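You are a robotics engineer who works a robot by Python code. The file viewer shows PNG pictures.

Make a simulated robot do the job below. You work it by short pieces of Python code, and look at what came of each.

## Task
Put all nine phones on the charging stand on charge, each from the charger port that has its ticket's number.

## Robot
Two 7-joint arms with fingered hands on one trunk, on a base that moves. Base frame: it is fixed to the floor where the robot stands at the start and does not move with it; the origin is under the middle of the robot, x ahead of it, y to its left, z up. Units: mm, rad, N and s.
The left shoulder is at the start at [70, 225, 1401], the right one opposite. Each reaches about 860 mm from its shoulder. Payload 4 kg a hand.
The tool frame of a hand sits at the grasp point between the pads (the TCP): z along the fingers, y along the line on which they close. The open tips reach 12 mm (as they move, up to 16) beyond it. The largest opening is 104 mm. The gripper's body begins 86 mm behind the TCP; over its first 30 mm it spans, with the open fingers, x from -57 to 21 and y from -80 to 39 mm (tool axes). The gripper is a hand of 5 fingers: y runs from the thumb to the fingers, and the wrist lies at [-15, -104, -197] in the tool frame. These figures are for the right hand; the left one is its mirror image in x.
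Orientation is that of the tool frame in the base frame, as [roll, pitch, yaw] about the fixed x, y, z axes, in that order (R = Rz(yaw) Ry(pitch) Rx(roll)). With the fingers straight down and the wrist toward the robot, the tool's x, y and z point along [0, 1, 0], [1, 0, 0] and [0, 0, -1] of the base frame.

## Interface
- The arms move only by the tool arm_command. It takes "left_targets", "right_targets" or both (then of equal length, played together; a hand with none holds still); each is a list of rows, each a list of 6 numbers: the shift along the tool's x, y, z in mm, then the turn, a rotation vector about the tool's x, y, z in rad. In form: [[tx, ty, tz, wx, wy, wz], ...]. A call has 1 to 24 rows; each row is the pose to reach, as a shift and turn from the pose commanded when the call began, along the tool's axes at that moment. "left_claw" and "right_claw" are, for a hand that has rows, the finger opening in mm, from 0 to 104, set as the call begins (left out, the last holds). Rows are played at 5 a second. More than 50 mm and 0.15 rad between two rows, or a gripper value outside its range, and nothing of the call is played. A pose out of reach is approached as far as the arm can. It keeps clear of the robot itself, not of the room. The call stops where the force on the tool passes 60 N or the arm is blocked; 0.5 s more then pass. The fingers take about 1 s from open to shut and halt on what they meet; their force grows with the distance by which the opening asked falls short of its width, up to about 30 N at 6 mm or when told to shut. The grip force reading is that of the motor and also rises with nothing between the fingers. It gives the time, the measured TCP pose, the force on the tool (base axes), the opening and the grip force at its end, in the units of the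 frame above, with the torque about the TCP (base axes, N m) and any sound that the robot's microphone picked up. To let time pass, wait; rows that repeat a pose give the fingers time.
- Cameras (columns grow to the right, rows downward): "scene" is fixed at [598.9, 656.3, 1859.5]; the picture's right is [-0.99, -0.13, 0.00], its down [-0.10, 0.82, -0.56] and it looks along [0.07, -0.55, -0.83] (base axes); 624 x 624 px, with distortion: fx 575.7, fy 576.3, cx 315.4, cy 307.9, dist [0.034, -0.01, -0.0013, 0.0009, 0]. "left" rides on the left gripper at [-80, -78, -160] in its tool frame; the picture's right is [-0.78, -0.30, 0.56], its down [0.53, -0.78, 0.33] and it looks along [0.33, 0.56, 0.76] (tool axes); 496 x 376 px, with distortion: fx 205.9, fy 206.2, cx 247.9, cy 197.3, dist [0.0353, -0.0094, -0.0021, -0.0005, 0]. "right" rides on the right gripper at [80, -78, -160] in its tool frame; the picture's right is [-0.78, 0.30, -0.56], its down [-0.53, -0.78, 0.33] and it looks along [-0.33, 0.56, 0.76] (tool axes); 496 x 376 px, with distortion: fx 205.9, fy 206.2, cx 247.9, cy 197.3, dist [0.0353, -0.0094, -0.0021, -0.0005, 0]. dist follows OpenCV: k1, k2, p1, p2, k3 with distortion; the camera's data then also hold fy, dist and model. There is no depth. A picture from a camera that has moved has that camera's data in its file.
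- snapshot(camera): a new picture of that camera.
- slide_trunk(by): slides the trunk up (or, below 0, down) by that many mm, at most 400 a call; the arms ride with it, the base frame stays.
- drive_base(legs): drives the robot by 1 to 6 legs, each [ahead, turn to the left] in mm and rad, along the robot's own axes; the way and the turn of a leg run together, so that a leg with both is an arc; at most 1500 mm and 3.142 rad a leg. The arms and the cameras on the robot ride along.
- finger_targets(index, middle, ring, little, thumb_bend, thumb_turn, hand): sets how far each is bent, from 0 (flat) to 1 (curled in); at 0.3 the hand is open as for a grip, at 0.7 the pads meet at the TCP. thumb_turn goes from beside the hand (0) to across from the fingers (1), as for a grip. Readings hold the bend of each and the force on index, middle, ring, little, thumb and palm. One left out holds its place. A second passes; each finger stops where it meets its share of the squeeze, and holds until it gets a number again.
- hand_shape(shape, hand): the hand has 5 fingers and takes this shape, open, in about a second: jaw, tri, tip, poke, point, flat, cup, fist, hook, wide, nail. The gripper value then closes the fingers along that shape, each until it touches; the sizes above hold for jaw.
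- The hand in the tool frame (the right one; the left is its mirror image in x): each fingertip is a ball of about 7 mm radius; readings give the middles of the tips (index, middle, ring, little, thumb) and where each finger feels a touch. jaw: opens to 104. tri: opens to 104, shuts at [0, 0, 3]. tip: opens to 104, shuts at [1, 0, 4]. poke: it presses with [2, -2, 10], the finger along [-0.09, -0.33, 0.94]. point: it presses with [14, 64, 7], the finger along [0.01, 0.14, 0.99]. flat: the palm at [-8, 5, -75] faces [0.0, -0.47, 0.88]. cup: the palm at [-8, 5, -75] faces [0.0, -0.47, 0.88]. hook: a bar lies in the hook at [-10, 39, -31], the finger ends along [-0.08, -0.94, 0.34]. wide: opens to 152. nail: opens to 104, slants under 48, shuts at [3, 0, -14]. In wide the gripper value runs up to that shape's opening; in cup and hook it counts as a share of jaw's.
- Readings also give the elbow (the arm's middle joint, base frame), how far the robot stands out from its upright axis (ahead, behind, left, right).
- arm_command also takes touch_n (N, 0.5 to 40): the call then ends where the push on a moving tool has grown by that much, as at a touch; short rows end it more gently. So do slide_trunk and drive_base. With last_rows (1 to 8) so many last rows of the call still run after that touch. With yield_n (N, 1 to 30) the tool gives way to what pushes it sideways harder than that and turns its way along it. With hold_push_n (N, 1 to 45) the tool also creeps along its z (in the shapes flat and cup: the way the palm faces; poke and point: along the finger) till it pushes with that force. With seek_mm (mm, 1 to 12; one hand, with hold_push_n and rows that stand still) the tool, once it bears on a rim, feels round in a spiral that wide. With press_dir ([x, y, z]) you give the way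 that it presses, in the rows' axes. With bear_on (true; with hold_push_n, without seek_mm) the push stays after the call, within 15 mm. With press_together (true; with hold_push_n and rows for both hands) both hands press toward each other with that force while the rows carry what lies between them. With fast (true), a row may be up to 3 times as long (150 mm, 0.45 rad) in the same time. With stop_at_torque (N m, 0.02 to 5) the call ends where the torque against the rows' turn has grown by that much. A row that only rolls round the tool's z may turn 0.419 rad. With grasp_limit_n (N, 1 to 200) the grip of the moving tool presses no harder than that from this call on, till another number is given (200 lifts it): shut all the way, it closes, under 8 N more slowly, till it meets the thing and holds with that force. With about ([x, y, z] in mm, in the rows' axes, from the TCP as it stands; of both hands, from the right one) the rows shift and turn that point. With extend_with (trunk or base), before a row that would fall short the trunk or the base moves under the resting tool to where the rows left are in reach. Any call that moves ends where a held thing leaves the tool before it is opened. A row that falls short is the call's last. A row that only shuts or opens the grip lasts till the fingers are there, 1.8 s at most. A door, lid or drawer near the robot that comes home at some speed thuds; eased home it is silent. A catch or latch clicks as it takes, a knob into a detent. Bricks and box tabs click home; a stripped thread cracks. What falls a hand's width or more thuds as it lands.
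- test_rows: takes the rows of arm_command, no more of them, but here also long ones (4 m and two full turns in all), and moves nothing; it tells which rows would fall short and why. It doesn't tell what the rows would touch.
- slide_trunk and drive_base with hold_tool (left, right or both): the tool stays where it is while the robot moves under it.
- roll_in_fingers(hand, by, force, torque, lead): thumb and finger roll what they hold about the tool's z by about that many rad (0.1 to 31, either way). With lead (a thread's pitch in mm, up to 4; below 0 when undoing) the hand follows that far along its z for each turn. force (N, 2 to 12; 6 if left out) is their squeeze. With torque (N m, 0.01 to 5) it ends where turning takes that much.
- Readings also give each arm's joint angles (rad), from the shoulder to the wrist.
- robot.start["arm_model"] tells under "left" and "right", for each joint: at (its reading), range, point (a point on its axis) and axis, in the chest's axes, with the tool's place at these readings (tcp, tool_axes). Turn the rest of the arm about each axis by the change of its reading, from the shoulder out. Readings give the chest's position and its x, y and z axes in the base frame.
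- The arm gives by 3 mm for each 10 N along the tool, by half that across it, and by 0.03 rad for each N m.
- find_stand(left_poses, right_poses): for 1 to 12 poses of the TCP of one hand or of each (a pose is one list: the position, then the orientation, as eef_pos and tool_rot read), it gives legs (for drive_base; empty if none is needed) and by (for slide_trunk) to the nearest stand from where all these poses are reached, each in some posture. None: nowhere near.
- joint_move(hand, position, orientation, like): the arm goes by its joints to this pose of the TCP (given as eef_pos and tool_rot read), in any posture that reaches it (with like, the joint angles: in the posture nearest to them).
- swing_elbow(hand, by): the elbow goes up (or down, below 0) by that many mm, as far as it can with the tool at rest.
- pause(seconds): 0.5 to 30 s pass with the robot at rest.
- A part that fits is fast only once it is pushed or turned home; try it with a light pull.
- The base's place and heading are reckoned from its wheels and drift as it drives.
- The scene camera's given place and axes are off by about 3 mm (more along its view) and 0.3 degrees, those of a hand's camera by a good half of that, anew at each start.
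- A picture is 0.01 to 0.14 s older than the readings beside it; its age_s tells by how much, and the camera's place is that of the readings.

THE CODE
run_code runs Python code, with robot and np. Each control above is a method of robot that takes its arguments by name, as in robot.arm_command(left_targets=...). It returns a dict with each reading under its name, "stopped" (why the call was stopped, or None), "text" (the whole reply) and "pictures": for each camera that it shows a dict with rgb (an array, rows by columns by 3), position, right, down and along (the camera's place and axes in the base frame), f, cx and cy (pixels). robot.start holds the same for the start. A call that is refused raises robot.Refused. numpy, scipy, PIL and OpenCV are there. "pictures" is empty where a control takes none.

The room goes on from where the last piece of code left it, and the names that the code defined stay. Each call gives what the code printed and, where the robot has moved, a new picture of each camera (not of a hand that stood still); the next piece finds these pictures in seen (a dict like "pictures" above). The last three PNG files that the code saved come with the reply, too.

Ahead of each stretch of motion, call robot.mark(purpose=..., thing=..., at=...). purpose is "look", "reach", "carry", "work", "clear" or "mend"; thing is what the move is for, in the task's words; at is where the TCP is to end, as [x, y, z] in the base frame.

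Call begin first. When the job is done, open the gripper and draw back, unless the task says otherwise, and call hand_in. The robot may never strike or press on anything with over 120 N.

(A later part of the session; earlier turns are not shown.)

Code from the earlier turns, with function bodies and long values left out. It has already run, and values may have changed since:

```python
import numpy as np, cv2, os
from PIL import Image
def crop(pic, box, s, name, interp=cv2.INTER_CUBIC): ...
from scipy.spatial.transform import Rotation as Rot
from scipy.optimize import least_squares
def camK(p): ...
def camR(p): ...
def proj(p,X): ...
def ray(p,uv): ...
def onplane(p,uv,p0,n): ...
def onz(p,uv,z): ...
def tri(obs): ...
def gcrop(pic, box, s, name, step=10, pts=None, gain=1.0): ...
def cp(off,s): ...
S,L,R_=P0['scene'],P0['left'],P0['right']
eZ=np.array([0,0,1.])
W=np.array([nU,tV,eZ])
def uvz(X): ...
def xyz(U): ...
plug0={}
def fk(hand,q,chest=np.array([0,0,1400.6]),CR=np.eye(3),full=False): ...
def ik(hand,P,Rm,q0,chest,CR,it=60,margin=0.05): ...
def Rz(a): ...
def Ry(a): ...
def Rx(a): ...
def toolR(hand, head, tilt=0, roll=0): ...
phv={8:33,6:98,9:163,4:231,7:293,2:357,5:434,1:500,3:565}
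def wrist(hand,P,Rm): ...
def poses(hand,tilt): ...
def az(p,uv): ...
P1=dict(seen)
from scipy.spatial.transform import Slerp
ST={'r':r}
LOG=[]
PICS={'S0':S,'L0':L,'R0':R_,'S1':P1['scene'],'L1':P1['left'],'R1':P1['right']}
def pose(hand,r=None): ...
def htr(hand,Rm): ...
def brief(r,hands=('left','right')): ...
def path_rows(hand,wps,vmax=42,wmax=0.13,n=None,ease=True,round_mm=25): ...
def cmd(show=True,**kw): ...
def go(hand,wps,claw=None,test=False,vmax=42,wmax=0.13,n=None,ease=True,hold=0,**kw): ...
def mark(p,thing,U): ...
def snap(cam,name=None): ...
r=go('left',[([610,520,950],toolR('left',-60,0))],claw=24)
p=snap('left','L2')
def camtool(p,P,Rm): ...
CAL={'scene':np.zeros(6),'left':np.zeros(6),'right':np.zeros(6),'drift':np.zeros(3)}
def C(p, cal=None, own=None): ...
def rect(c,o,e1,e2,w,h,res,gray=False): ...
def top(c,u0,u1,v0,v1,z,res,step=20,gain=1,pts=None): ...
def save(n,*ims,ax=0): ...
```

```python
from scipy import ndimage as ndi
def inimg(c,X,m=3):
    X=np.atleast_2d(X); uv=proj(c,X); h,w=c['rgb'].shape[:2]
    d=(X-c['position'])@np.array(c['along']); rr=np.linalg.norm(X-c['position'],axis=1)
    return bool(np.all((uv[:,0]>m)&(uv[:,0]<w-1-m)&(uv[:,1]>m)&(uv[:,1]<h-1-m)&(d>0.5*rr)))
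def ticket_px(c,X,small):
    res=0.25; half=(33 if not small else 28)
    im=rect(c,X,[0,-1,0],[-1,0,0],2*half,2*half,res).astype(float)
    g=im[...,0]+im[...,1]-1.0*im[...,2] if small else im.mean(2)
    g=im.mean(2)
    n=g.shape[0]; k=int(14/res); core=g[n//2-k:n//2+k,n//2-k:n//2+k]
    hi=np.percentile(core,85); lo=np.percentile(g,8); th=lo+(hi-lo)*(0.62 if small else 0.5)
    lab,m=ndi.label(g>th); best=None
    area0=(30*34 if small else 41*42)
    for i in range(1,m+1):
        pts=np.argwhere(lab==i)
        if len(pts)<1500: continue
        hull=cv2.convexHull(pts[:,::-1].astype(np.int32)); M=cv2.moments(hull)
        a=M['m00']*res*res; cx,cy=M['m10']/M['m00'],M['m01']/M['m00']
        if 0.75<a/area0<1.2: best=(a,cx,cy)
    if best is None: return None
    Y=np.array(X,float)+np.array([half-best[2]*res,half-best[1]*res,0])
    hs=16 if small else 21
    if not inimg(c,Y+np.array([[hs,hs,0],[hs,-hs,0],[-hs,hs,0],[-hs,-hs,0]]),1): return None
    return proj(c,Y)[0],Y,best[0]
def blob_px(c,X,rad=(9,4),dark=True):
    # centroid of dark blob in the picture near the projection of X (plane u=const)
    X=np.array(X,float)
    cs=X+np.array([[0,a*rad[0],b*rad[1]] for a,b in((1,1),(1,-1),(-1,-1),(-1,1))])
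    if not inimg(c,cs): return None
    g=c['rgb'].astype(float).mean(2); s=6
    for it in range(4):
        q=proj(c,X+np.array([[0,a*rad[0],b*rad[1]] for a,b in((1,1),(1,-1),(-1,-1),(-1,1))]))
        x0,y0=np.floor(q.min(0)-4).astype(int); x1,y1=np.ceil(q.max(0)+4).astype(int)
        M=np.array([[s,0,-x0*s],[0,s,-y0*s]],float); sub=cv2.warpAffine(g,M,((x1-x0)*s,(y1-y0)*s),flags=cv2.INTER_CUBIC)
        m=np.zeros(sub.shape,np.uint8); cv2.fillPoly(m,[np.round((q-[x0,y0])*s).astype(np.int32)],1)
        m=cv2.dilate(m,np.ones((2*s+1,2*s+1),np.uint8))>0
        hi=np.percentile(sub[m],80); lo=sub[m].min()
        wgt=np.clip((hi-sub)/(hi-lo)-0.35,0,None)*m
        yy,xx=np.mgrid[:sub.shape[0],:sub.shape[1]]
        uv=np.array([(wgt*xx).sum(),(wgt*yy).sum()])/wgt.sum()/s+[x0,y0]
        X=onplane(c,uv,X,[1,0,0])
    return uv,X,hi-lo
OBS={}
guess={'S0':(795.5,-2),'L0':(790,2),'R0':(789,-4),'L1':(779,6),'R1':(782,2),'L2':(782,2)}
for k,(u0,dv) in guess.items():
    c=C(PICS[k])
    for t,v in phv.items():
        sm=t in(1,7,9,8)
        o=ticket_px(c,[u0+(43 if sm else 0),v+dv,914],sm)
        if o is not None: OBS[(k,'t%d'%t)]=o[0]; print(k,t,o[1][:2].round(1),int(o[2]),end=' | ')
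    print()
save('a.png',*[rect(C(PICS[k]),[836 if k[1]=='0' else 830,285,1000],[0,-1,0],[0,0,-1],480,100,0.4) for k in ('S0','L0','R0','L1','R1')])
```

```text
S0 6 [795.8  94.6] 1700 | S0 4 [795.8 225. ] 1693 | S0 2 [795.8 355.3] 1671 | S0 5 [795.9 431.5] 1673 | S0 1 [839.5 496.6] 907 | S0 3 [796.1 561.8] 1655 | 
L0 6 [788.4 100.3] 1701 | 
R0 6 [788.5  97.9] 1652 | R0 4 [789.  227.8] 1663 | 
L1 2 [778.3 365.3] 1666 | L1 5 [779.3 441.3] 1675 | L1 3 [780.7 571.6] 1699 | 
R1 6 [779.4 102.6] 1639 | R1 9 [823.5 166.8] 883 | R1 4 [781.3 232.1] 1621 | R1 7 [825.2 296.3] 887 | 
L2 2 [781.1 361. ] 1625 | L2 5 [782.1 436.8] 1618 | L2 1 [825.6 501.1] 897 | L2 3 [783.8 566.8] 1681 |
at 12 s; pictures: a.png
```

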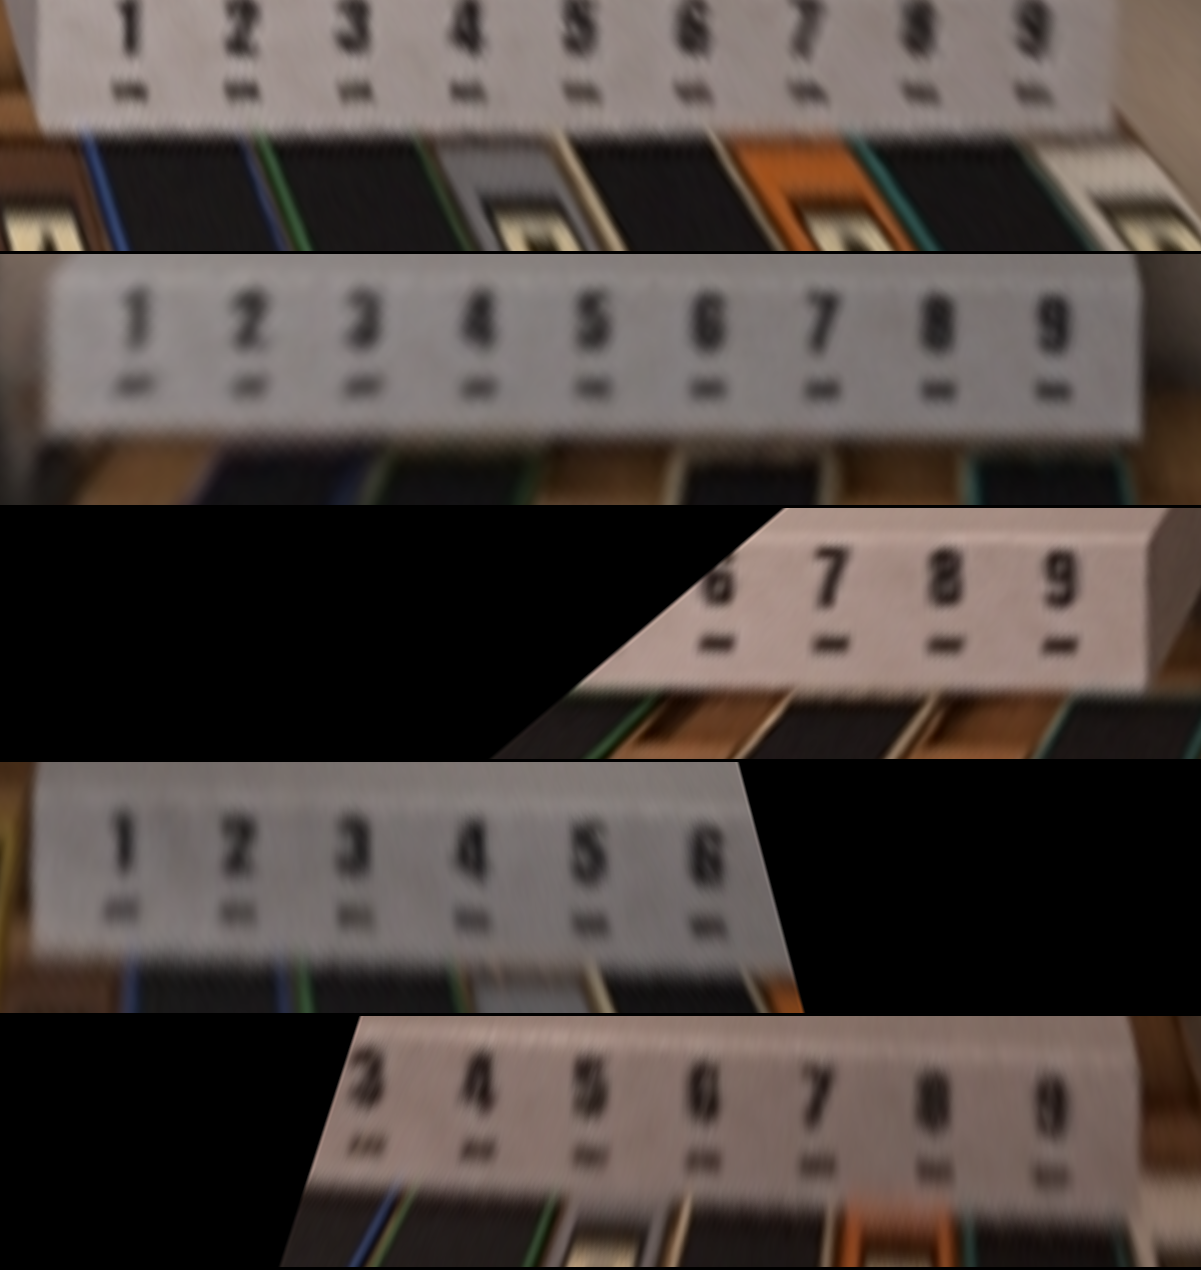

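```python
def match(cref,Xref,c,X,ax,size,search=10,res=0.5,blur=1.0):
    e1,e2=([0,-1,0],[-1,0,0]) if ax=='z' else ([0,-1,0],[0,0,-1])
    e1=np.array(e1,float);e2=np.array(e2,float); X=np.array(X,float)
    T=cv2.GaussianBlur(rect(cref,Xref,e1,e2,size[0],size[1],res,True),(0,0),blur/res)
    I=cv2.GaussianBlur(rect(c,X,e1,e2,size[0]+2*search,size[1]+2*search,res,True),(0,0),blur/res)
    m=cv2.matchTemplate(I,T,cv2.TM_CCOEFF_NORMED); y,x=np.unravel_index(m.argmax(),m.shape)
    if not(0<x<m.shape[1]-1 and 0<y<m.shape[0]-1): return None
    dx=0.5*(m[y,x-1]-m[y,x+1])/(m[y,x-1]-2*m[y,x]+m[y,x+1]); dy=0.5*(m[y-1,x]-m[y+1,x])/(m[y-1,x]-2*m[y,x]+m[y+1,x])
    Y=X+e1*((x+dx)*res-search)+e2*((y+dy)*res-search)
    if not inimg(c,[Y+a*e1*size[0]/2+b*e2*size[1]/2 for a in(-1,1) for b in(-1,1)],1): return None
    return proj(c,Y)[0],Y,m.max()
cS=C(PICS['S0'])
FE={}  # name -> (pixel in S0, axis, size)
tv={3:561.8,1:496.6,5:431.5,2:355.3,7:290.1,4:225.0,9:159.8,6:94.6,8:29.4}
for t,v in tv.items():
    sm=t in(1,7,9,8)
    FE['t%d'%t]=(proj(cS,[839.4 if sm else 795.8,v,914])[0],'z',(38,42) if sm else (50,50))
    if sm: FE['k%d'%t]=(proj(cS,[787.5,v,914])[0],'z',(44,56))
PT={k:onz(cS,v[0],914) for k,v in FE.items()}
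for k,(A,B,h) in plug0.items():
    if k[-1]=='A' and k not in('W4A','W5A'):
        X=B+(A-B)*0.36; X[2]=861; FE['p'+k]=(proj(cS,X)[0],'z',(30,30)); PT['p'+k]=X
OBS={}
off={'S0':(0,0),'L0':(-7,5),'R0':(-7,3),'L1':(-16,10),'R1':(-15,7),'L2':(-13,5)}
for k,o in off.items():
    c=C(PICS[k]); s=''
    for f,(px,ax,size) in FE.items():
        if k=='S0': OBS[(k,f)]=px; continue
        if not inimg(c,PT[f]): continue
        m=match(cS,PT[f],c,PT[f]+[o[0],o[1],0],ax,size,search=9)
        if m is not None and m[2]>0.85: OBS[(k,f)]=m[0]; s+=' %s(%.1f,%.1f;%.2f)'%(f,*(m[1]-PT[f])[:2],m[2])
    print(k,s)
# ports
pg={'S0':(836,[(130,93),(1034,97)],0),'L0':(836,[(133,384),(1053,391)],253),'R0':(836,[(143,640),(1060,646)],507),'L1':(830,[(122,912),(1058,936)],761),'R1':(830,[(139,1137),(1051,1175)],1015)}
for k,(u0,(a,b),y0) in pg.items():
    c=C(PICS[k]); s=''
    for i in range(1,10):
        q=np.array(a)+(np.array(b)-np.array(a))*(i-1)/8
        X=np.array([u0,525-q[0]*0.4,1050-(q[1]-y0)*0.4])
        if k=='L1' and i>6 or k=='R1' and i<3 or k=='R0' and i<6: continue
        o=blob_px(c,X,(8,4))
        if o is not None: OBS[(k,'port%d'%i)]=o[0]; s+=' %d(%.1f,%.1f)'%(i,*o[1][1:]); PT.setdefault('port%d'%i,o[1])
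    print(k,s)
def bundle(own_t=0.3,own_r=0.5,verbose=True):
    feats=sorted({f for (k,f) in OBS}); pics=sorted({k for (k,f) in OBS}); hp=[k for k in pics if k[0]!='S']
    fi={f:i for i,f in enumerate(feats)}
    byp={k:[f for (kk,f) in OBS if kk==k] for k in pics}
    def unpack(x):
        cal={'scene':x[:6],'left':x[6:12],'right':x[12:18],'drift':x[18:21]}
        own={k:x[21+6*i:27+6*i] for i,k in enumerate(hp)}
        return cal,own,x[21+6*len(hp):].reshape(-1,3)
    def res(x,det=False):
        cal,own,X=unpack(x); out=[];D={}
        for k in pics:
            c=C(PICS[k],cal,own.get(k,np.zeros(6)))
            e=proj(c,X[[fi[f] for f in byp[k]]])-np.array([OBS[(k,f)] for f in byp[k]])
            out.append(e.ravel()/0.15); D[k]=e
        if det: return D
        out+= [cal['scene']/np.array([3,3,5,5,5,5]),cal['left']/np.array([1.5,1.5,2.5,3,3,3]),cal['right']/np.array([1.5,1.5,2.5,3,3,3]),cal['drift']/20]
        out+= [own[k]/np.array([own_t]*3+[own_r]*3) for k in hp]
        for grp in ([f for f in feats if f[0]=='t' and int(f[1]) in(2,3,4,5,6)],[f for f in feats if f[0]=='t' and int(f[1]) in(1,7,8,9)],[f for f in feats if f.startswith('port')],[f for f in feats if f.startswith('pW') or f.startswith('pK')]):
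            z=X[[fi[f] for f in grp],2]; out.append((z-z.mean())/(0.15 if grp[0][:2] not in('pW','pK') else 0.8))
        g=[f for f in feats if f.startswith('port')]; Xp=X[[fi[f] for f in g]]; n=np.array([int(f[4]) for f in g]); A=np.c_[n,np.ones(len(n))]
        out.append((Xp[:,:2]-A@np.linalg.lstsq(A,Xp[:,:2],rcond=None)[0]).ravel()/0.05)
        return np.concatenate(out)
    x0=np.r_[CAL['scene'],CAL['left'],CAL['right'],CAL['drift'],np.concatenate([PICS[k].get('own',np.zeros(6)) for k in hp]),np.array([PT[f] for f in feats]).ravel()]
    s=least_squares(res,x0,loss='soft_l1',f_scale=2.0,x_scale=1.0,max_nfev=60)
    cal,own,X=unpack(s.x); CAL.update(cal)
    for k in hp: PICS[k]['own']=own[k]
    for f in feats: PT[f]=X[fi[f]]
    cov=np.linalg.pinv(s.jac.T@s.jac); sd=np.sqrt(np.diag(cov))
    if verbose:
        print('cost',s.cost,'n',len(s.fun)-len(s.x)); print(cal); print('sd',sd[:21])
        for k,e in res(s.x,True).items(): print(k,'rms %.2f'%np.sqrt((e**2).mean()),'max',byp[k][np.abs(e).max(1).argmax()],np.abs(e).max().round(2),own.get(k))
    return dict(zip(feats,sd[21+6*len(hp):].reshape(-1,3)))
PICS['S0']['pre']=True; PICS['S1']['pre']=True
sd=bundle()
for f in sorted(PT): print(f,PT[f].round(1),sd[f].round(1))
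```

```text
S0 
L0  t5(-5.9,5.3;0.86) t2(-6.3,5.6;0.92) t7(-7.0,5.3;0.91) k7(-6.9,5.3;0.92) t4(-6.9,5.6;0.96) t9(-7.6,5.6;0.92) k9(-7.4,5.6;0.95) t6(-7.4,5.5;0.97) t8(-8.1,5.9;0.90) k8(-8.3,5.9;0.94) pK1A(-7.0,-0.6;0.97) pK2A(-12.4,4.4;0.96) pK3A(-13.2,5.0;0.96)
R0  t7(-6.8,2.5;0.98) k7(-6.6,2.2;0.97) t4(-6.8,2.7;0.99) t9(-7.4,2.9;0.97) k9(-7.1,2.7;0.98) t6(-7.4,3.1;0.99) t8(-7.9,3.5;0.94) k8(-7.8,3.0;0.96) pK2A(-11.0,-4.2;0.94) pK3A(-12.2,-1.2;0.97) pK4A(-10.4,-0.6;0.93)
L1  t3(-15.4,9.7;0.97) t1(-16.4,9.4;0.99) k1(-16.0,9.7;0.98) t5(-16.7,9.7;0.98) t2(-17.5,10.0;0.99) t7(-18.5,10.2;0.99) k7(-18.3,10.5;0.98) pK1A(-14.8,7.5;0.97) pW2A(-16.6,10.2;0.91)
R1  t7(-13.9,6.2;0.99) k7(-13.7,6.6;0.98) t4(-14.5,7.0;0.99) t9(-15.6,7.1;0.98) k9(-15.8,7.6;0.87) t6(-16.2,7.9;0.98) t8(-17.2,8.1;0.97) pK3A(-19.9,7.9;0.99)
L2  t3(-12.3,4.9;0.99) t1(-13.9,4.6;0.99) k1(-12.9,5.1;0.99) t5(-13.9,5.2;0.99) pK1A(-12.1,1.4;0.95) pW2A(-14.1,5.2;0.89)
S0  1(472.7,1013.5) 2(428.2,1013.7) 3(382.5,1013.4) 4(338.3,1013.2) 5(292.5,1013.1) 6(247.8,1013.0) 7(201.9,1013.3) 8(157.0,1012.8) 9(112.5,1012.5)
L0  1(471.3,997.7) 2(425.0,997.1) 3(379.8,997.2) 4(333.5,996.4) 5(287.5,996.4) 6(241.9,996.2) 7(195.9,995.7) 8(149.6,995.5) 9(103.9,995.2)
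R0  6(238.4,995.9) 7(192.6,995.6) 8(146.9,995.3) 9(101.1,995.1)
L1  1(476.3,991.1) 2(430.1,989.9) 3(383.6,988.4) 4(336.2,986.8) 5(288.8,985.0) 6(242.2,984.2)
R1  3(378.2,998.4) 4(334.1,996.4) 5(289.4,993.9) 6(243.6,992.1) 7(198.2,990.2) 8(151.6,988.0) 9(105.4,985.7)
cost 64.13533140768682 n 160
{'scene': array([-2.56,  4.77, -2.16, -0.35,  3.59, -0.89]), 'left': array([-0.35,  0.05,  3.48,  5.33,  3.65, -4.17]), 'right': array([ 1.08, -1.67,  0.13,  0.7 ,  2.47, -3.07]), 'drift': array([-9.02,  3.15, -8.29])}
sd [2.17 1.73 1.92 1.33 1.86 2.27 1.18 1.05 1.52 1.91 1.25 1.79 1.28 1.19 1.56 1.65 1.86 1.76 0.89 0.8  1.06]
L0 rms 0.09 max pK2A 0.28 [ 0.12  0.41  0.01 -0.83  0.24  0.17]
L1 rms 0.10 max port3 0.29 [ 0.1  -1.39  0.04  1.31 -0.   -0.56]
L2 rms 0.04 max pK1A 0.12 [-0.25  0.23 -0.01 -0.05 -0.14  0.23]
R0 rms 0.10 max pK2A 0.39 [ 0.11 -0.1   0.32 -0.15  0.55  0.14]
R1 rms 0.09 max port9 0.19 [-0.07  0.04 -0.32  0.17 -0.46 -0.22]
S0 rms 0.12 max pK1A 0.54 None
k1 [777.8 503.8 911.2] [1.2 1.3 1.7]
k7 [775.9 296.9 910.9] [1.1 1.2 1.7]
k8 [773.5  35.7 910.9] [1.3 1.3 1.8]
k9 [774.4 166.5 911.2] [1.2 1.3 1.8]
pK1A [612.2 475.3 849.5] [1.1 1.2 2. ]
pK2A [ 875.6 -113.9  849.9] [1.6 1.6 2. ]
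pK3A [ 846.4 -216.1  850.4] [1.7 1.7 2. ]
pK4A [ 707.2 -262.1  850.4] [1.7 1.7 2. ]
pW1A [628.2 580.3 850.3] [1.2 1.3 2.1]
pW2A [658.5 393.6 851.7] [1.1 1.2 2.1]
pW3A [522.7 325.7 850.3] [1.1 1.3 2.1]
port1 [834.2 473.8 992.6] [1.1 1.2 1.7]
port2 [833.7 427.8 992.5] [1.1 1.2 1.7]
port3 [833.3 381.6 992.5] [1.1 1.2 1.7]
port4 [832.8 335.6 992.5] [1.1 1.2 1.7]
port5 [832.3 289.5 992.6] [1.1 1.2 1.7]
port6 [831.8 243.4 992.5] [1.1 1.2 1.7]
port7 [831.3 197.3 992.6] [1.1 1.3 1.7]
port8 [830.9 151.2 992.6] [1.1 1.3 1.7]
port9 [830.4 105.1 992.5] [1.2 1.3 1.7]
t1 [829.6 503.4 911.3] [1.2 1.3 1.7]
t2 [784.8 362.2 911.2] [1.1 1.2 1.7]
t3 [786.7 569.  911.2] [1.2 1.3 1.7]
t4 [783.6 231.8 911.2] [1.1 1.2 1.7]
t5 [785.5 438.4 911.2] [1.1 1.2 1.7]
t6 [782.3 101.1 911.3] [1.2 1.3 1.7]
t7 [827.8 296.6 911.3] [1.1 1.3 1.7]
t8 [825.4  35.6 911.3] [1.3 1.4 1.7]
t9 [826.6 166.2 911.3] [1.2 1.3 1.7]
at 12 s; pictures: none, as the robot has not moved
```

```python
PTb={k:xyz(v) for k,v in PT.items()}
ang=np.radians(-10.79)
nU=np.array([np.cos(ang),np.sin(ang),0]); tV=np.array([-np.sin(ang),np.cos(ang),0]); W=np.array([nU,tV,eZ])
PT={k:uvz(v) for k,v in PTb.items()}
MOUNT={'left':np.array([-80,-78,-160.]),'right':np.array([80,-78,-160.])}
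def fuse(p,r):
    # average the camera's own pose reading with the one that follows from the TCP reading
    h=p['cam']; Rb=Rot.from_euler('xyz',r[h+'_tool_rot']).as_matrix()
    p['raw']=p.get('raw',np.array(p['position'])); p['fromtcp']=np.array(r[h+'_eef_pos'])+Rb@MOUNT[h]
    p['position']=(p['raw']+p['fromtcp'])/2
fuse(PICS['L0'],robot.start); fuse(PICS['R0'],robot.start); fuse(PICS['L2'],ST['r'])
r1={'left_eef_pos':[782.7,414.1,1286.2],'left_tool_rot':[-3.14,0.001,1.516],'right_eef_pos':[801.9,-58.2,1220.7],'right_tool_rot':[-3.141,0,1.515]}
fuse(PICS['L1'],r1); fuse(PICS['R1'],r1)
for k in ('L0','R0','L1','R1','L2'): print(k,PICS[k]['raw']-PICS[k]['fromtcp'])
sd=bundle(0.45,0.8)
for f in sorted(PT):
    if f[0]!='k': print(f,PT[f].round(1),end='; ')
c=C(PICS['L2'])
save('a.png',top(c,725,800,330,620,PT['t5'][2],0.22,step=10),rect(c,[747,475,905],[0,-1,0],[0,0,-1],290,40,0.22))
save('b.png',top(c,560,700,330,620,850,0.22,step=10))
```

```text
L0 [1.08 0.82 1.15]
R0 [ 0.01  0.18 -0.43]
L1 [-0.6   0.46 -0.4 ]
R1 [ 0.52  0.88 -0.45]
L2 [ 0.74 -1.34  1.45]
cost 51.39174507446722 n 160
{'scene': array([-1.53,  3.65, -3.31, -1.41,  3.88, -0.35]), 'left': array([-0.08,  0.16,  2.22,  4.87,  2.69, -3.2 ]), 'right': array([ 1.02, -0.88,  0.13,  0.23,  1.23, -2.51]), 'drift': array([-9.09,  3.24, -7.78])}
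sd [2.13 1.74 2.11 1.34 1.86 2.25 1.17 1.1  1.5  1.98 1.35 1.77 1.27 1.15 1.57 1.73 1.85 1.75 1.01 0.94 1.24]
L0 rms 0.09 max pK2A 0.28 [ 0.09  0.35  0.01 -0.89  0.31  0.  ]
L1 rms 0.10 max port3 0.27 [ 0.26 -0.74  0.12  1.38  0.05 -0.68]
L2 rms 0.04 max pK1A 0.11 [-0.38  0.27 -0.07  0.   -0.18  0.44]
R0 rms 0.09 max pK2A 0.37 [ 0.08 -0.01  0.42 -0.48  0.68  0.06]
R1 rms 0.09 max port9 0.2 [ 0.01 -0.06 -0.41  0.49 -0.58 -0.23]
S0 rms 0.12 max pK1A 0.53 None
pK1A [606.1 481.7 849.3]; pK2A [ 875.5 -105.1  849.7]; pK3A [ 847.3 -207.5  850.2]; pK4A [ 708.5 -254.9  850.3]; pW1A [621.  586.9 850.1]; pW2A [653.2 400.4 851.5]; pW3A [518.  331.  850.1]; port1 [828.5 482.3 992.4]; port2 [828.5 436.1 992.4]; port3 [828.4 390.  992.4]; port4 [828.4 343.9 992.3]; port5 [828.4 297.7 992.4]; port6 [828.4 251.6 992.3]; port7 [828.3 205.4 992.4]; port8 [828.3 159.3 992.4]; port9 [828.3 113.2 992.3]; t1 [823.6 511.9 911. ]; t2 [780.1 370.1 911. ]; t3 [780.  577.2 911. ]; t4 [780.1 239.5 911. ]; t5 [780.  446.4 911. ]; t6 [780.2 108.8 911. ]; t7 [823.8 304.9 911. ]; t8 [823.9  43.7 911. ]; t9 [823.8 174.4 911. ];
at 12 s; pictures: a.png, b.png
```

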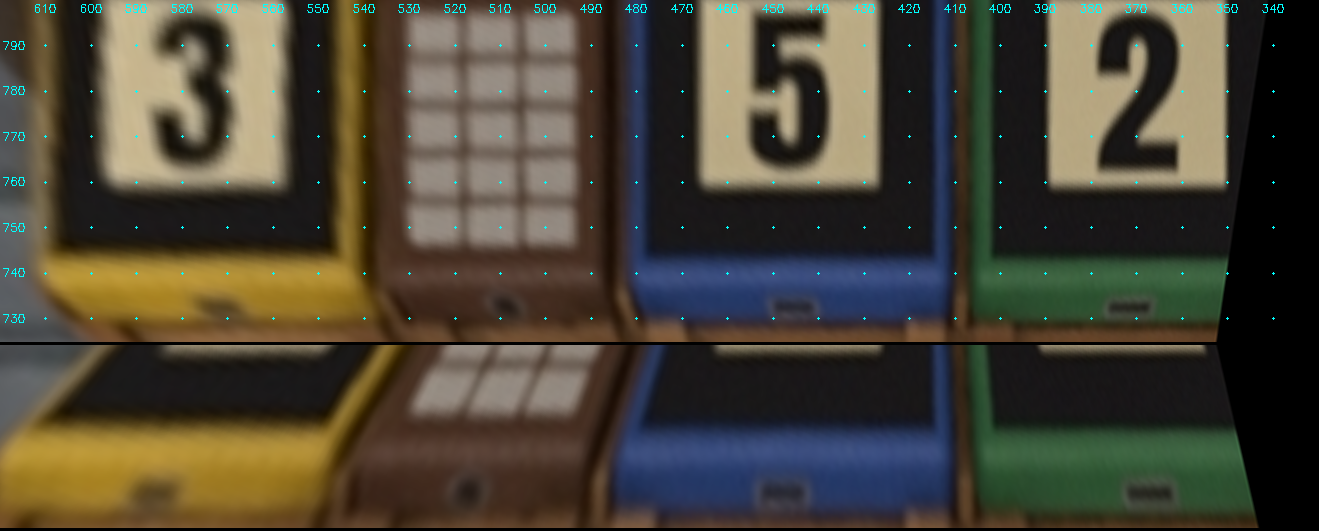

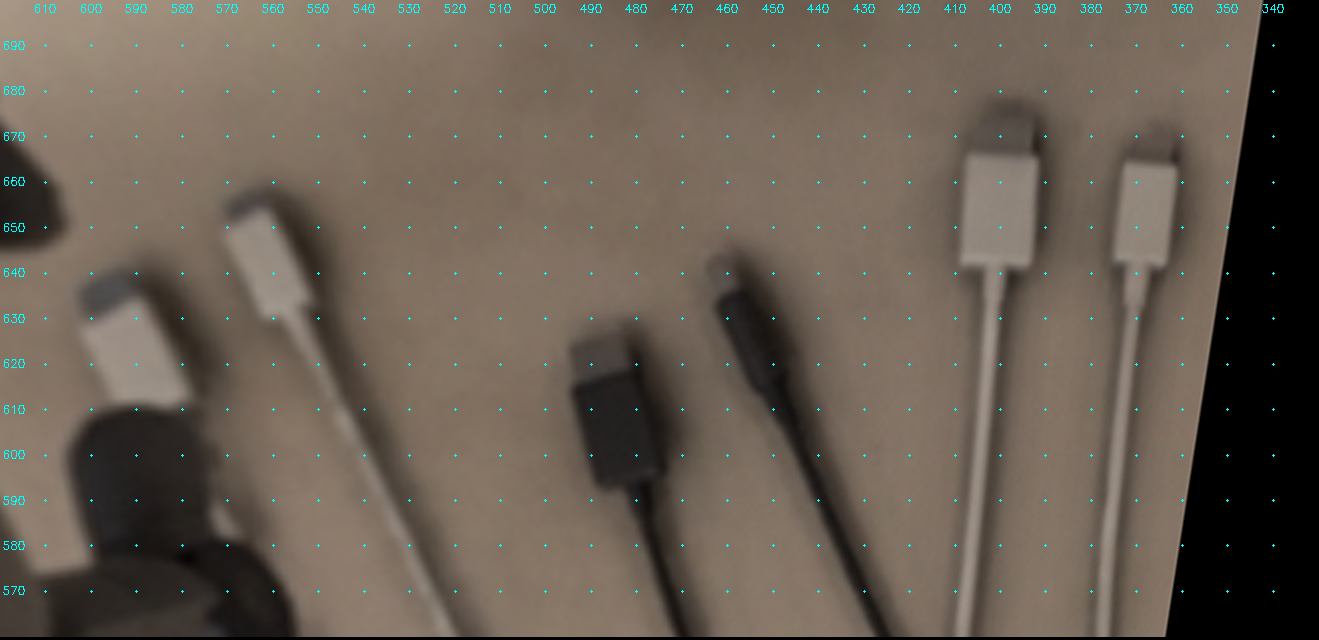

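```python
def tipmid(hand,r=None):
    r=r or ST['r']; t=np.array(r[hand+'_fingertips']); return (t[0]+t[4])/2
def shot(cam,name):
    p=snap(cam,name); p['name']=name; p['pre']=(cam=='scene')
    if cam!='scene': fuse(p,ST['r'])
    return p
Rm=toolR('left',23,0); G=np.array([640.5,561,872])
Pt=G-Rm@np.array([-2.2,-1,-14.6])
mark('reach','phone plug of the left white cable',Pt)
r=go('left',[(Pt+[-3,-2,25],toolR('left',10,0)),(Pt,Rm)])
p=shot('left','L3')
gcrop(p,(0,0,496,376),2.8,'a.png',step=20)
```

```text
t 14.6 stopped None
  left P [637.8 560.  859. ] h/t/r [23.4 -0.1  0.1] F [ 0.4  0.2 -0.2] w 23.8 g 0.1 tips [-2.5, 18.7, -14.2] [-1.1, -20.8, -15.0] ff [0.0, 0.0, 0.1, 0.1, 0.1, 0.0] elb [ 429.  645. 1124.] q [ 0.51  0.27 -1.03  1.3   0.28 -1.98  2.64]
  >> left joints allow a turn about the tool's z of: [6.283, -0.349]
at 15 s; pictures: scene, left, a.png
```

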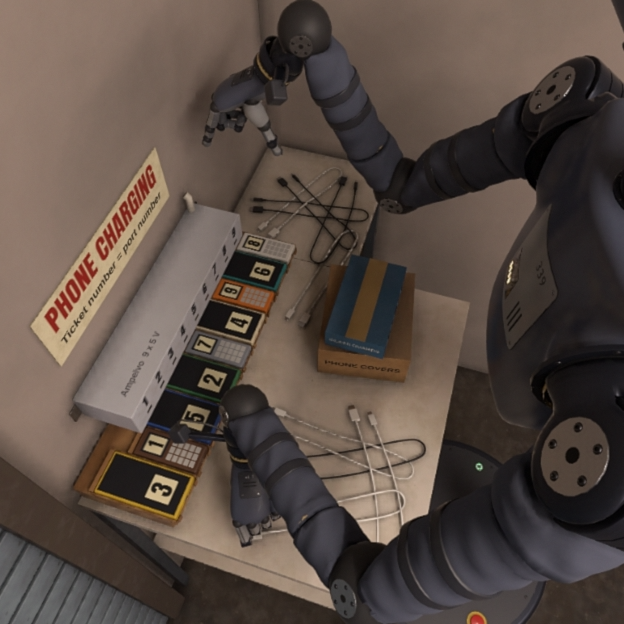

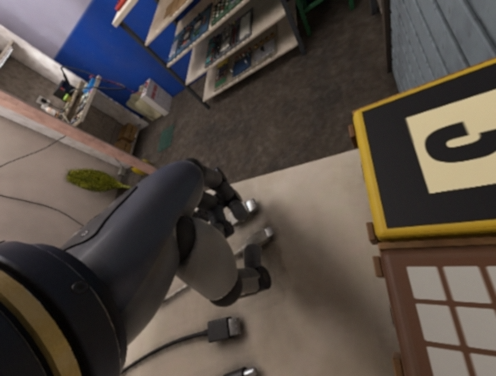

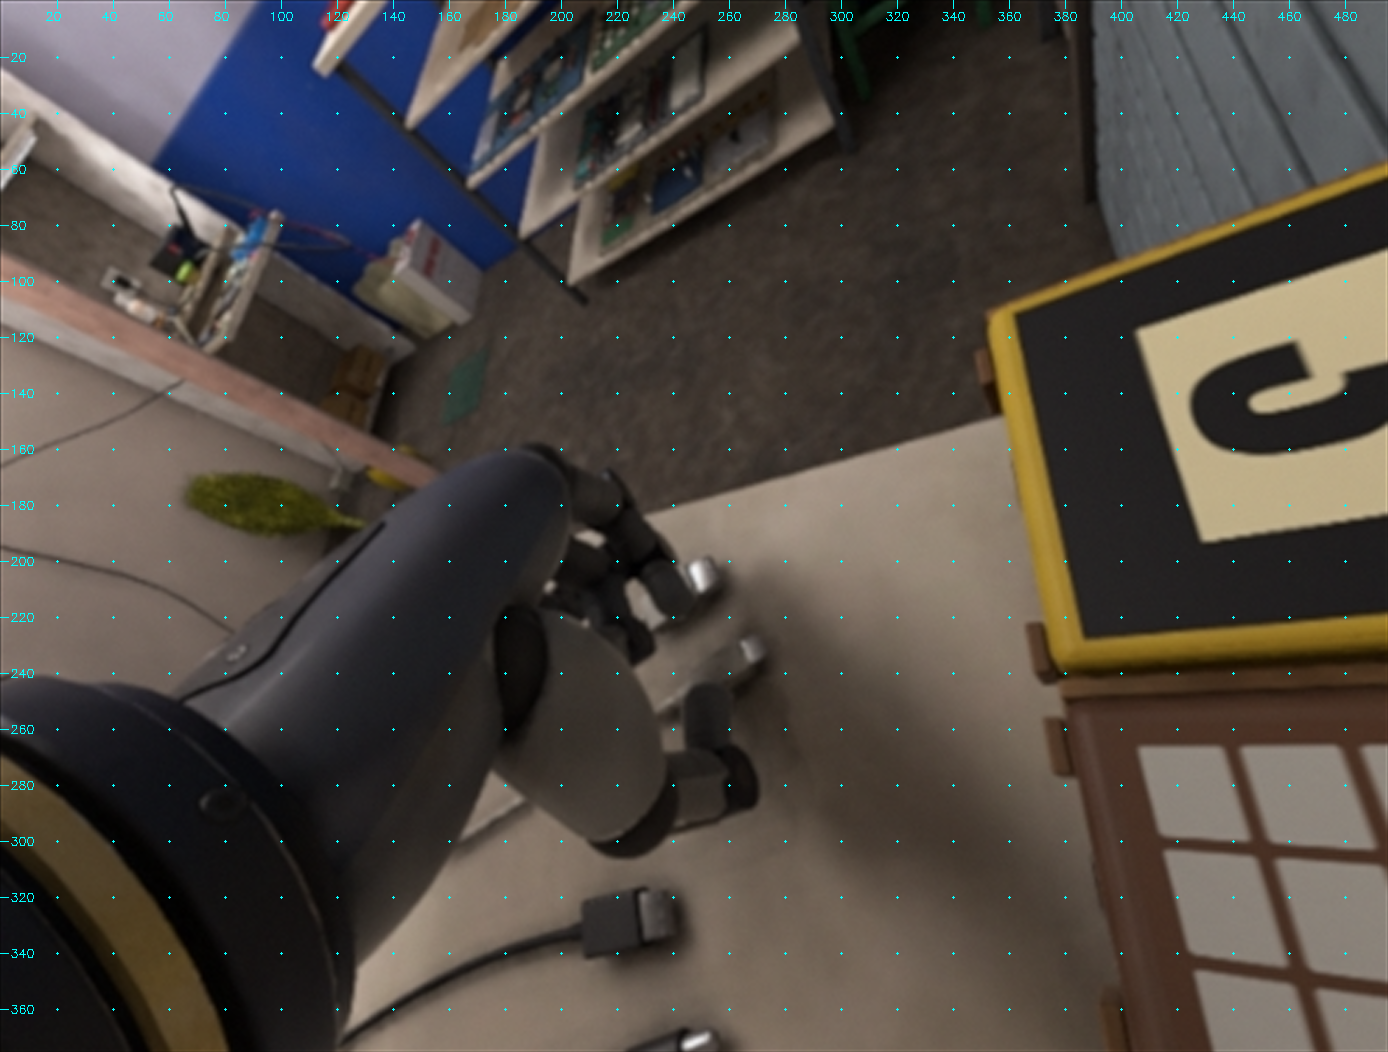

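```python
def enh(im,lo=1,hi=99.3,g=0.8):
    f=im.astype(float); a,b=np.percentile(f,lo),np.percentile(f,hi); return (np.clip((f-a)/(b-a),0,1)**g*255).astype(np.uint8)
c=C(PICS['L3']); P,Rm=pose('left')
tips=np.array(ST['r']['left_fingertips'])@Rm.T+P
print(tips)
im=gcrop(c,(190,170,290,310),9,None,step=10,pts=proj(c,tips))
t1=top(c,580,680,440,620,850,0.2,step=10); t2=top(C(PICS['L2']),580,680,440,620,850,0.2,step=10)
save('a.png',enh(im)); save('b.png',enh(t1),enh(t2))
save('c.png',top(c,720,800,480,630,911,0.15,step=10))
```

```text
[[632.75 578.15 873.24]
 [632.11 552.07 906.2 ]
 [617.78 544.43 914.03]
 [607.68 538.09 919.85]
 [647.14 541.33 873.94]]
at 15 s; pictures: a.png, b.png, c.png
```

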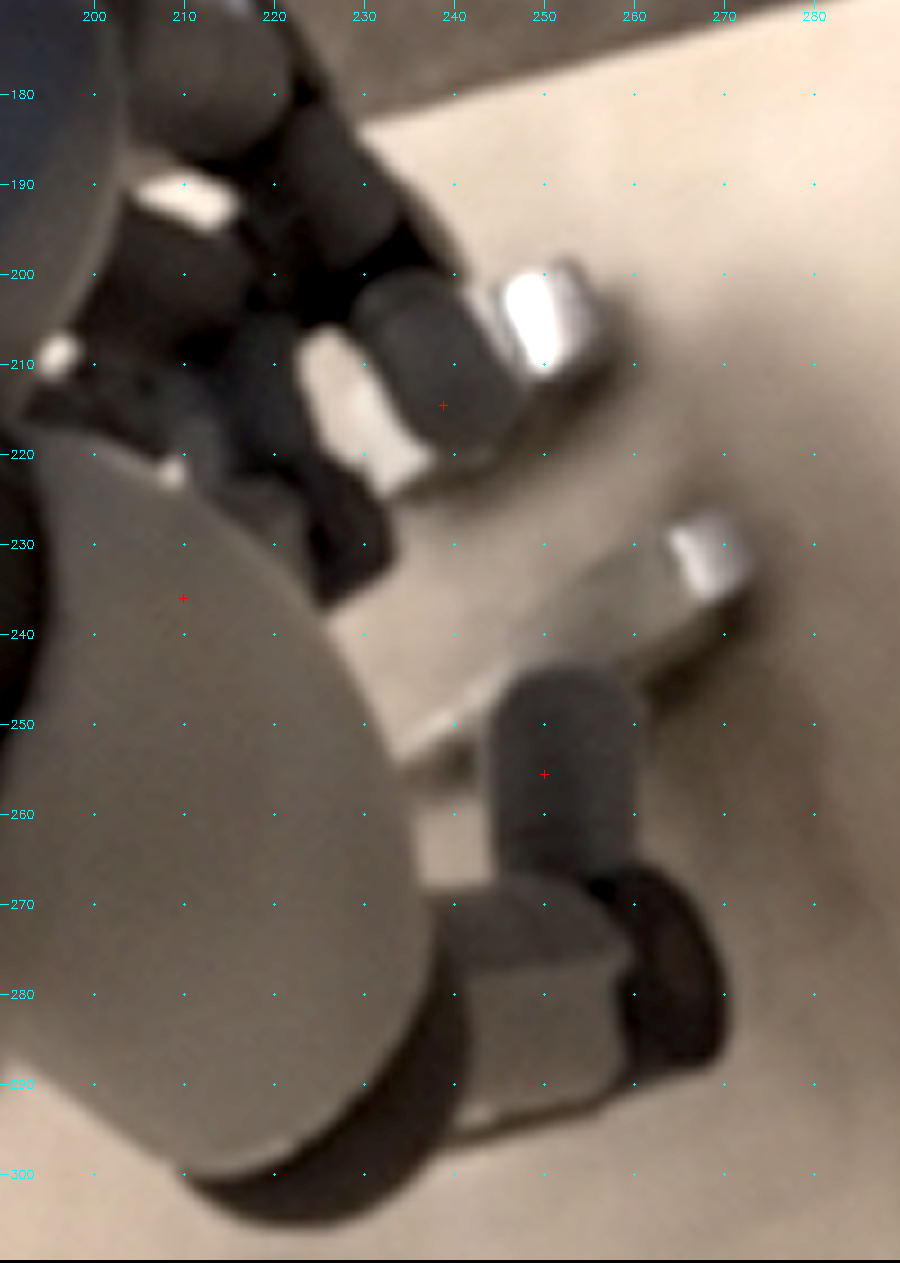

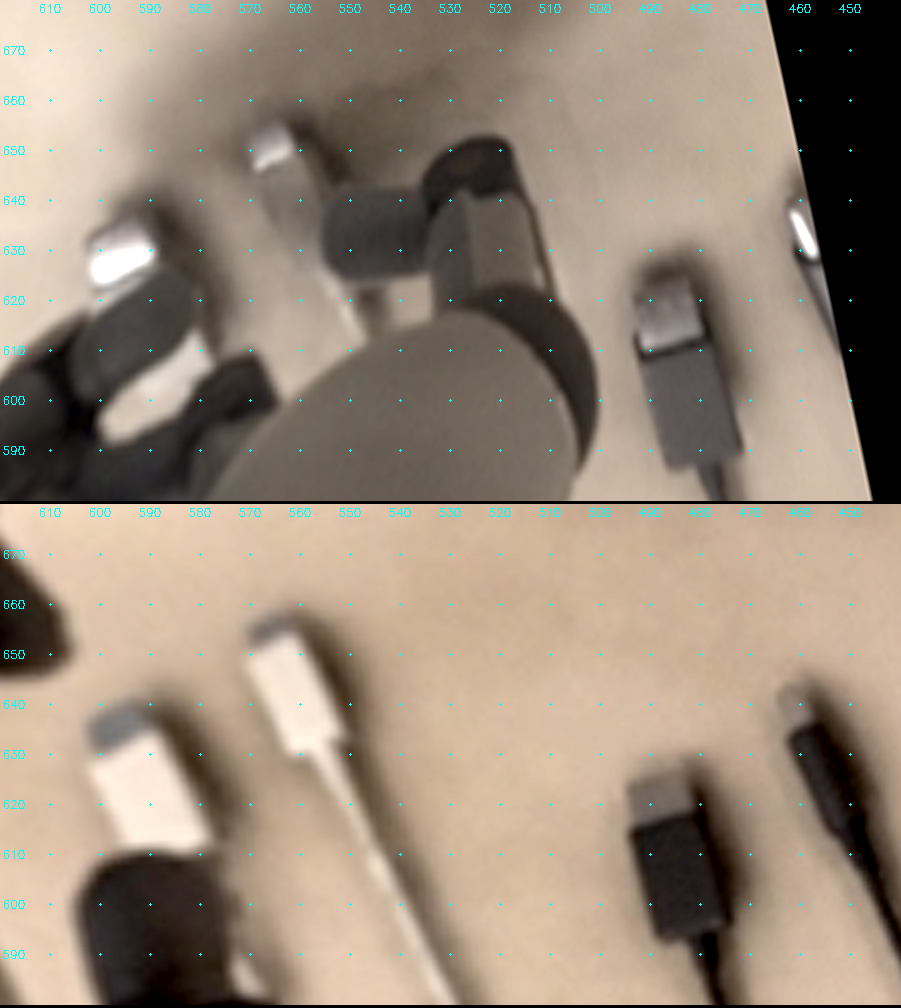

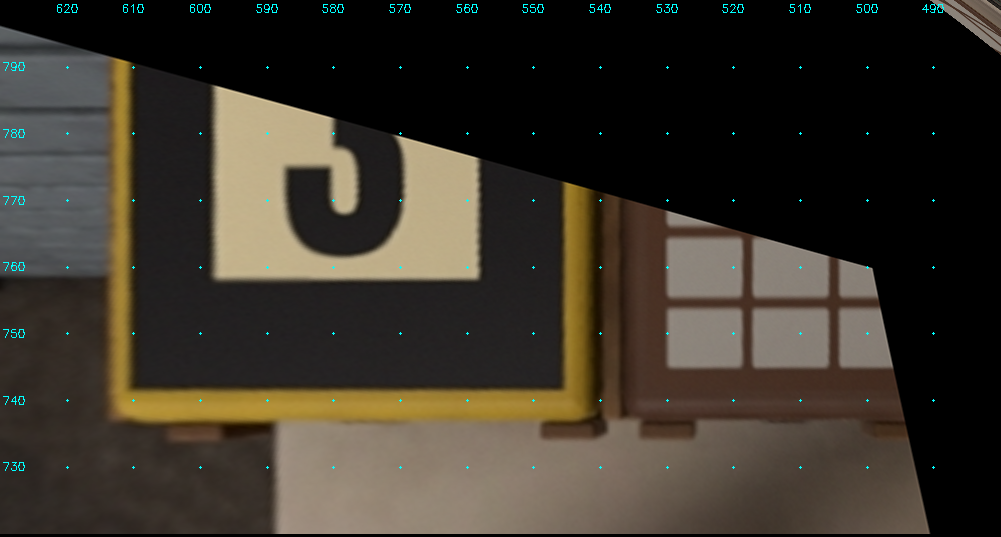

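```python
P,Rm=pose('left')
mark('reach','phone plug of the left white cable',P+[0,-0.5,-17])
r=go('left',[(P+[0.2,-0.5,-12.5],Rm)],claw=19,n=3)
Z=[[0.]*6]
r=cmd(left_targets=Z*5,hold_push_n=3)
p=shot('left','L4')
mark('work','phone plug of the left white cable',pose('left')[0])
r=cmd(left_targets=Z*6,left_claw=0,grasp_limit_n=5,hold_push_n=3)
p2=shot('left','L5')
save('a.png',enh(gcrop(p,(210,180,290,300),8,None)),enh(gcrop(p2,(210,180,290,300),8,None)),ax=1)
print(r['text'])
```

```text
t 15.7 stopped None
  left P [639.2 559.4 848.9] h/t/r [23.3 -0.1  0.1] F [ 1.4 -1.8  4.5] w 19.2 g 0.0 tips [-3.0, 15.5, -15.0] [-2.6, -16.8, -16.3] ff [2.7, 0.1, 0.1, 0.1, 1.9, 0.0] elb [ 428.  640. 1122.] q [ 0.51  0.25 -1.04  1.26  0.27 -1.95  2.64]
  >> left joints allow a turn about the tool's z of: [6.283, -0.524]
t 17.0 stopped None
  left P [639.2 559.4 849.1] h/t/r [23.2 -0.   0.3] F [ 1.  -1.1  2.6] w 19.2 g 0.1 tips [-3.0, 16.2, -12.8] [-1.5, -18.4, -16.0] ff [3.9, 0.0, 0.0, 0.1, 0.1, 0.0] elb [ 428.  640. 1122.] q [ 0.51  0.25 -1.04  1.26  0.27 -1.95  2.64]
  >> left joints allow a turn about the tool's z of: [6.283, -0.524]
t 19.2 stopped None
  left P [639.  559.9 849.5] h/t/r [23.3  0.   0.3] F [-1.2  0.9  3.6] w 5.5 g 5.2 tips [-4.1, 8.7, -13.0] [-1.6, -14.1, -15.4] ff [8.4, 0.1, 0.1, 0.0, 5.0, 0.0] elb [ 430.  641. 1126.] q [ 0.51  0.26 -1.04  1.26  0.27 -1.95  2.64]
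  >> left joints allow a turn about the tool's z of: [6.283, -0.524]
time: 19.2
left_eef_pos: [732.5, 430.4, 849.5]
left_tool_rot: [3.137, 0.0, -2.923]
left_force: [-1.0, 1.1, 3.6]
left_mean force: [-0.04, 0.22, 2.72]
left_wrist_torque: [0.08, -0.01, -0.01]
left_width: 5.5
left_grip_force: 5.2
left_shape: nail
left_bend: [0.75, 1.0, 1.0, 1.0, 0.5, 1.0]
left_finger forces: [8.4, 0.1, 0.1, 0.0, 5.0, 0.0]
left_fingertips: [[-4.1, 8.7, -13.0], [8.7, -3.0, -57.3], [24.6, -6.0, -63.9], [37.0, -5.9, -69.0], [-1.6, -14.1, -15.4]]
left_touch: [[-0.3, 4.5, -7.4], -, -, -, [0.9, -7.8, -7.2]]
left_joint angles: [0.51, 0.255, -1.037, 1.265, 0.274, -1.951, 2.641]
left_elbow: [542.9, 549.5, 1126.5]
right_eef_pos: [801.6, -58.2, 1220.9]
right_tool_rot: [3.141, 0.0, 1.513]
right_force: [0.0, 0.6, 0.8]
right_mean force: [-0.22, 0.13, 0.03]
right_wrist_torque: [0.02, 0.01, 0.0]
right_width: 104.0
right_grip_force: 0.0
right_shape: nail
right_bend: [0.3, 0.93, 0.95, 0.96, 0.3, 0.97]
right_finger forces: [0.1, 0.0, 0.1, 0.1, 0.0, 0.0]
right_fingertips: [[-0.2, 57.8, 1.4], [-8.7, -4.8, -46.8], [-25.0, -7.2, -55.2], [-36.4, -7.9, -61.4], [-0.5, -60.2, 1.4]]
right_joint angles: [0.604, 0.304, 0.096, 2.044, 0.339, -2.007, 0.059]
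right_elbow: [534.8, -65.3, 1158.3]
left joints allow a turn about the tool's z of: [6.283, -0.524]
trunk travel left (down, up): [-896.0, 44.0]
robot x, y, heading: [288.4, 274.3, -0.059]
stands out: [599.0, 270.0, 372.0, 386.0]
chest position: [287.7, 272.2, 1400.6]
chest axes: [[0.9984, -0.0568, 0.0002], [0.0568, 0.9984, 0.0002], [-0.0002, -0.0002, 1.0]]
at 19 s; pictures: scene, left, a.png
```

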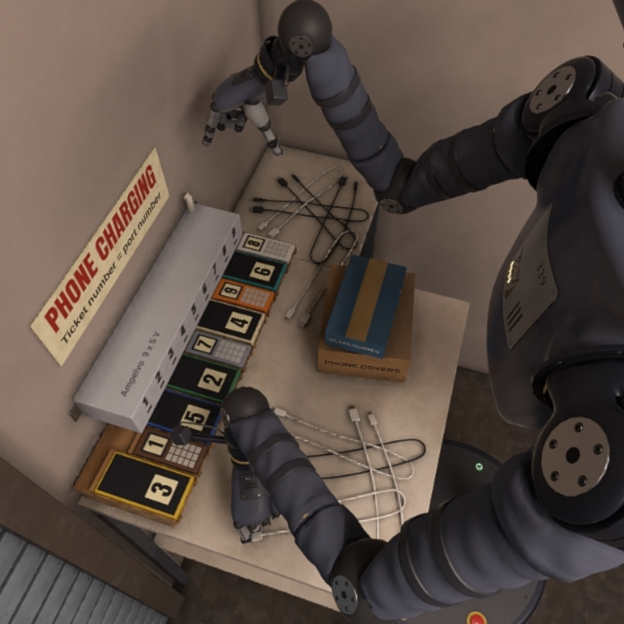

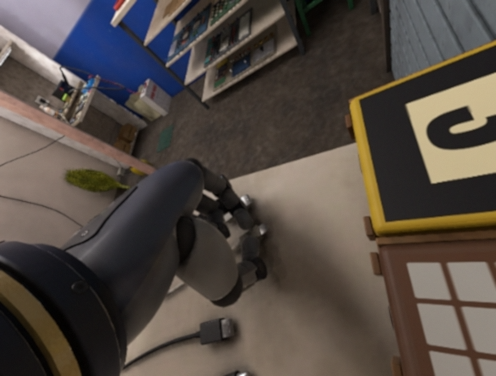

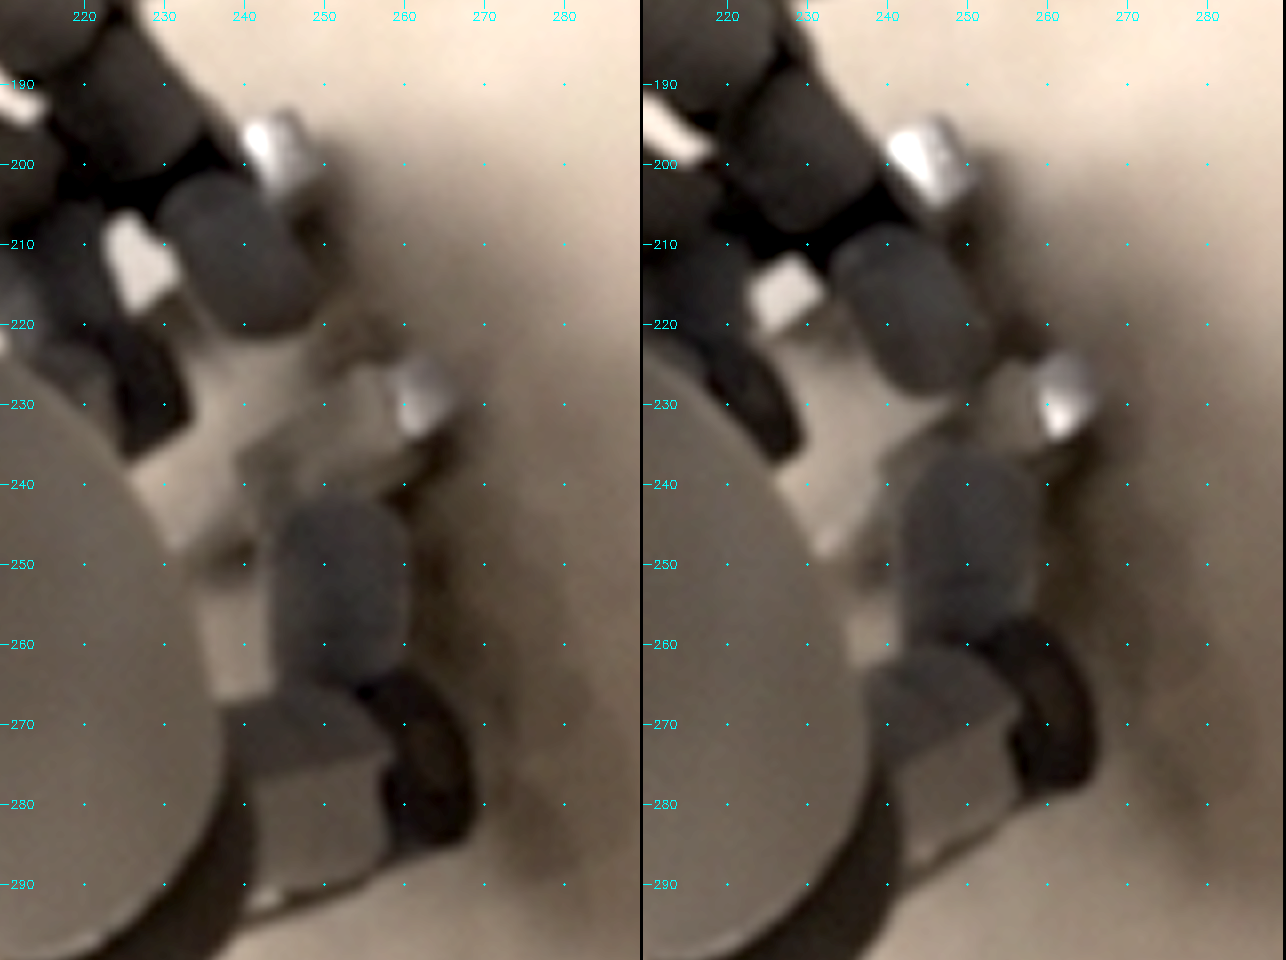

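```python
P,Rm=pose('left')
mark('carry','phone plug of the left white cable',P+[0,0,32])
r=go('left',[(P+[0,0,32],Rm)],n=4,ease=False)
print(r['left_touch'] if 'left_touch' in r else None)
p3=shot('left','L6')
save('a.png',enh(gcrop(p2,(210,180,290,300),8,None)),enh(gcrop(p3,(210,180,290,300),8,None)),ax=1)
```

```text
t 20.4 stopped None
  left P [639.6 561.6 878.9] h/t/r [23.3  0.1  0.1] F [-0.1 -0.6  0.1] w 5.3 g 4.9 tips [-4.1, 8.7, -13.0] [-1.7, -12.6, -15.6] ff [5.0, 0.0, 0.1, 0.1, 4.9, 0.0] elb [ 446.  666. 1142.] q [ 0.6   0.33 -1.15  1.38  0.44 -2.01  2.74]
  >> left joints allow a turn about the tool's z of: [6.283, -0.175]
[[-0.4, 4.4, -7.1], None, None, None, [0.6, -8.0, -7.1]]
at 20 s; pictures: scene, left, a.png
```

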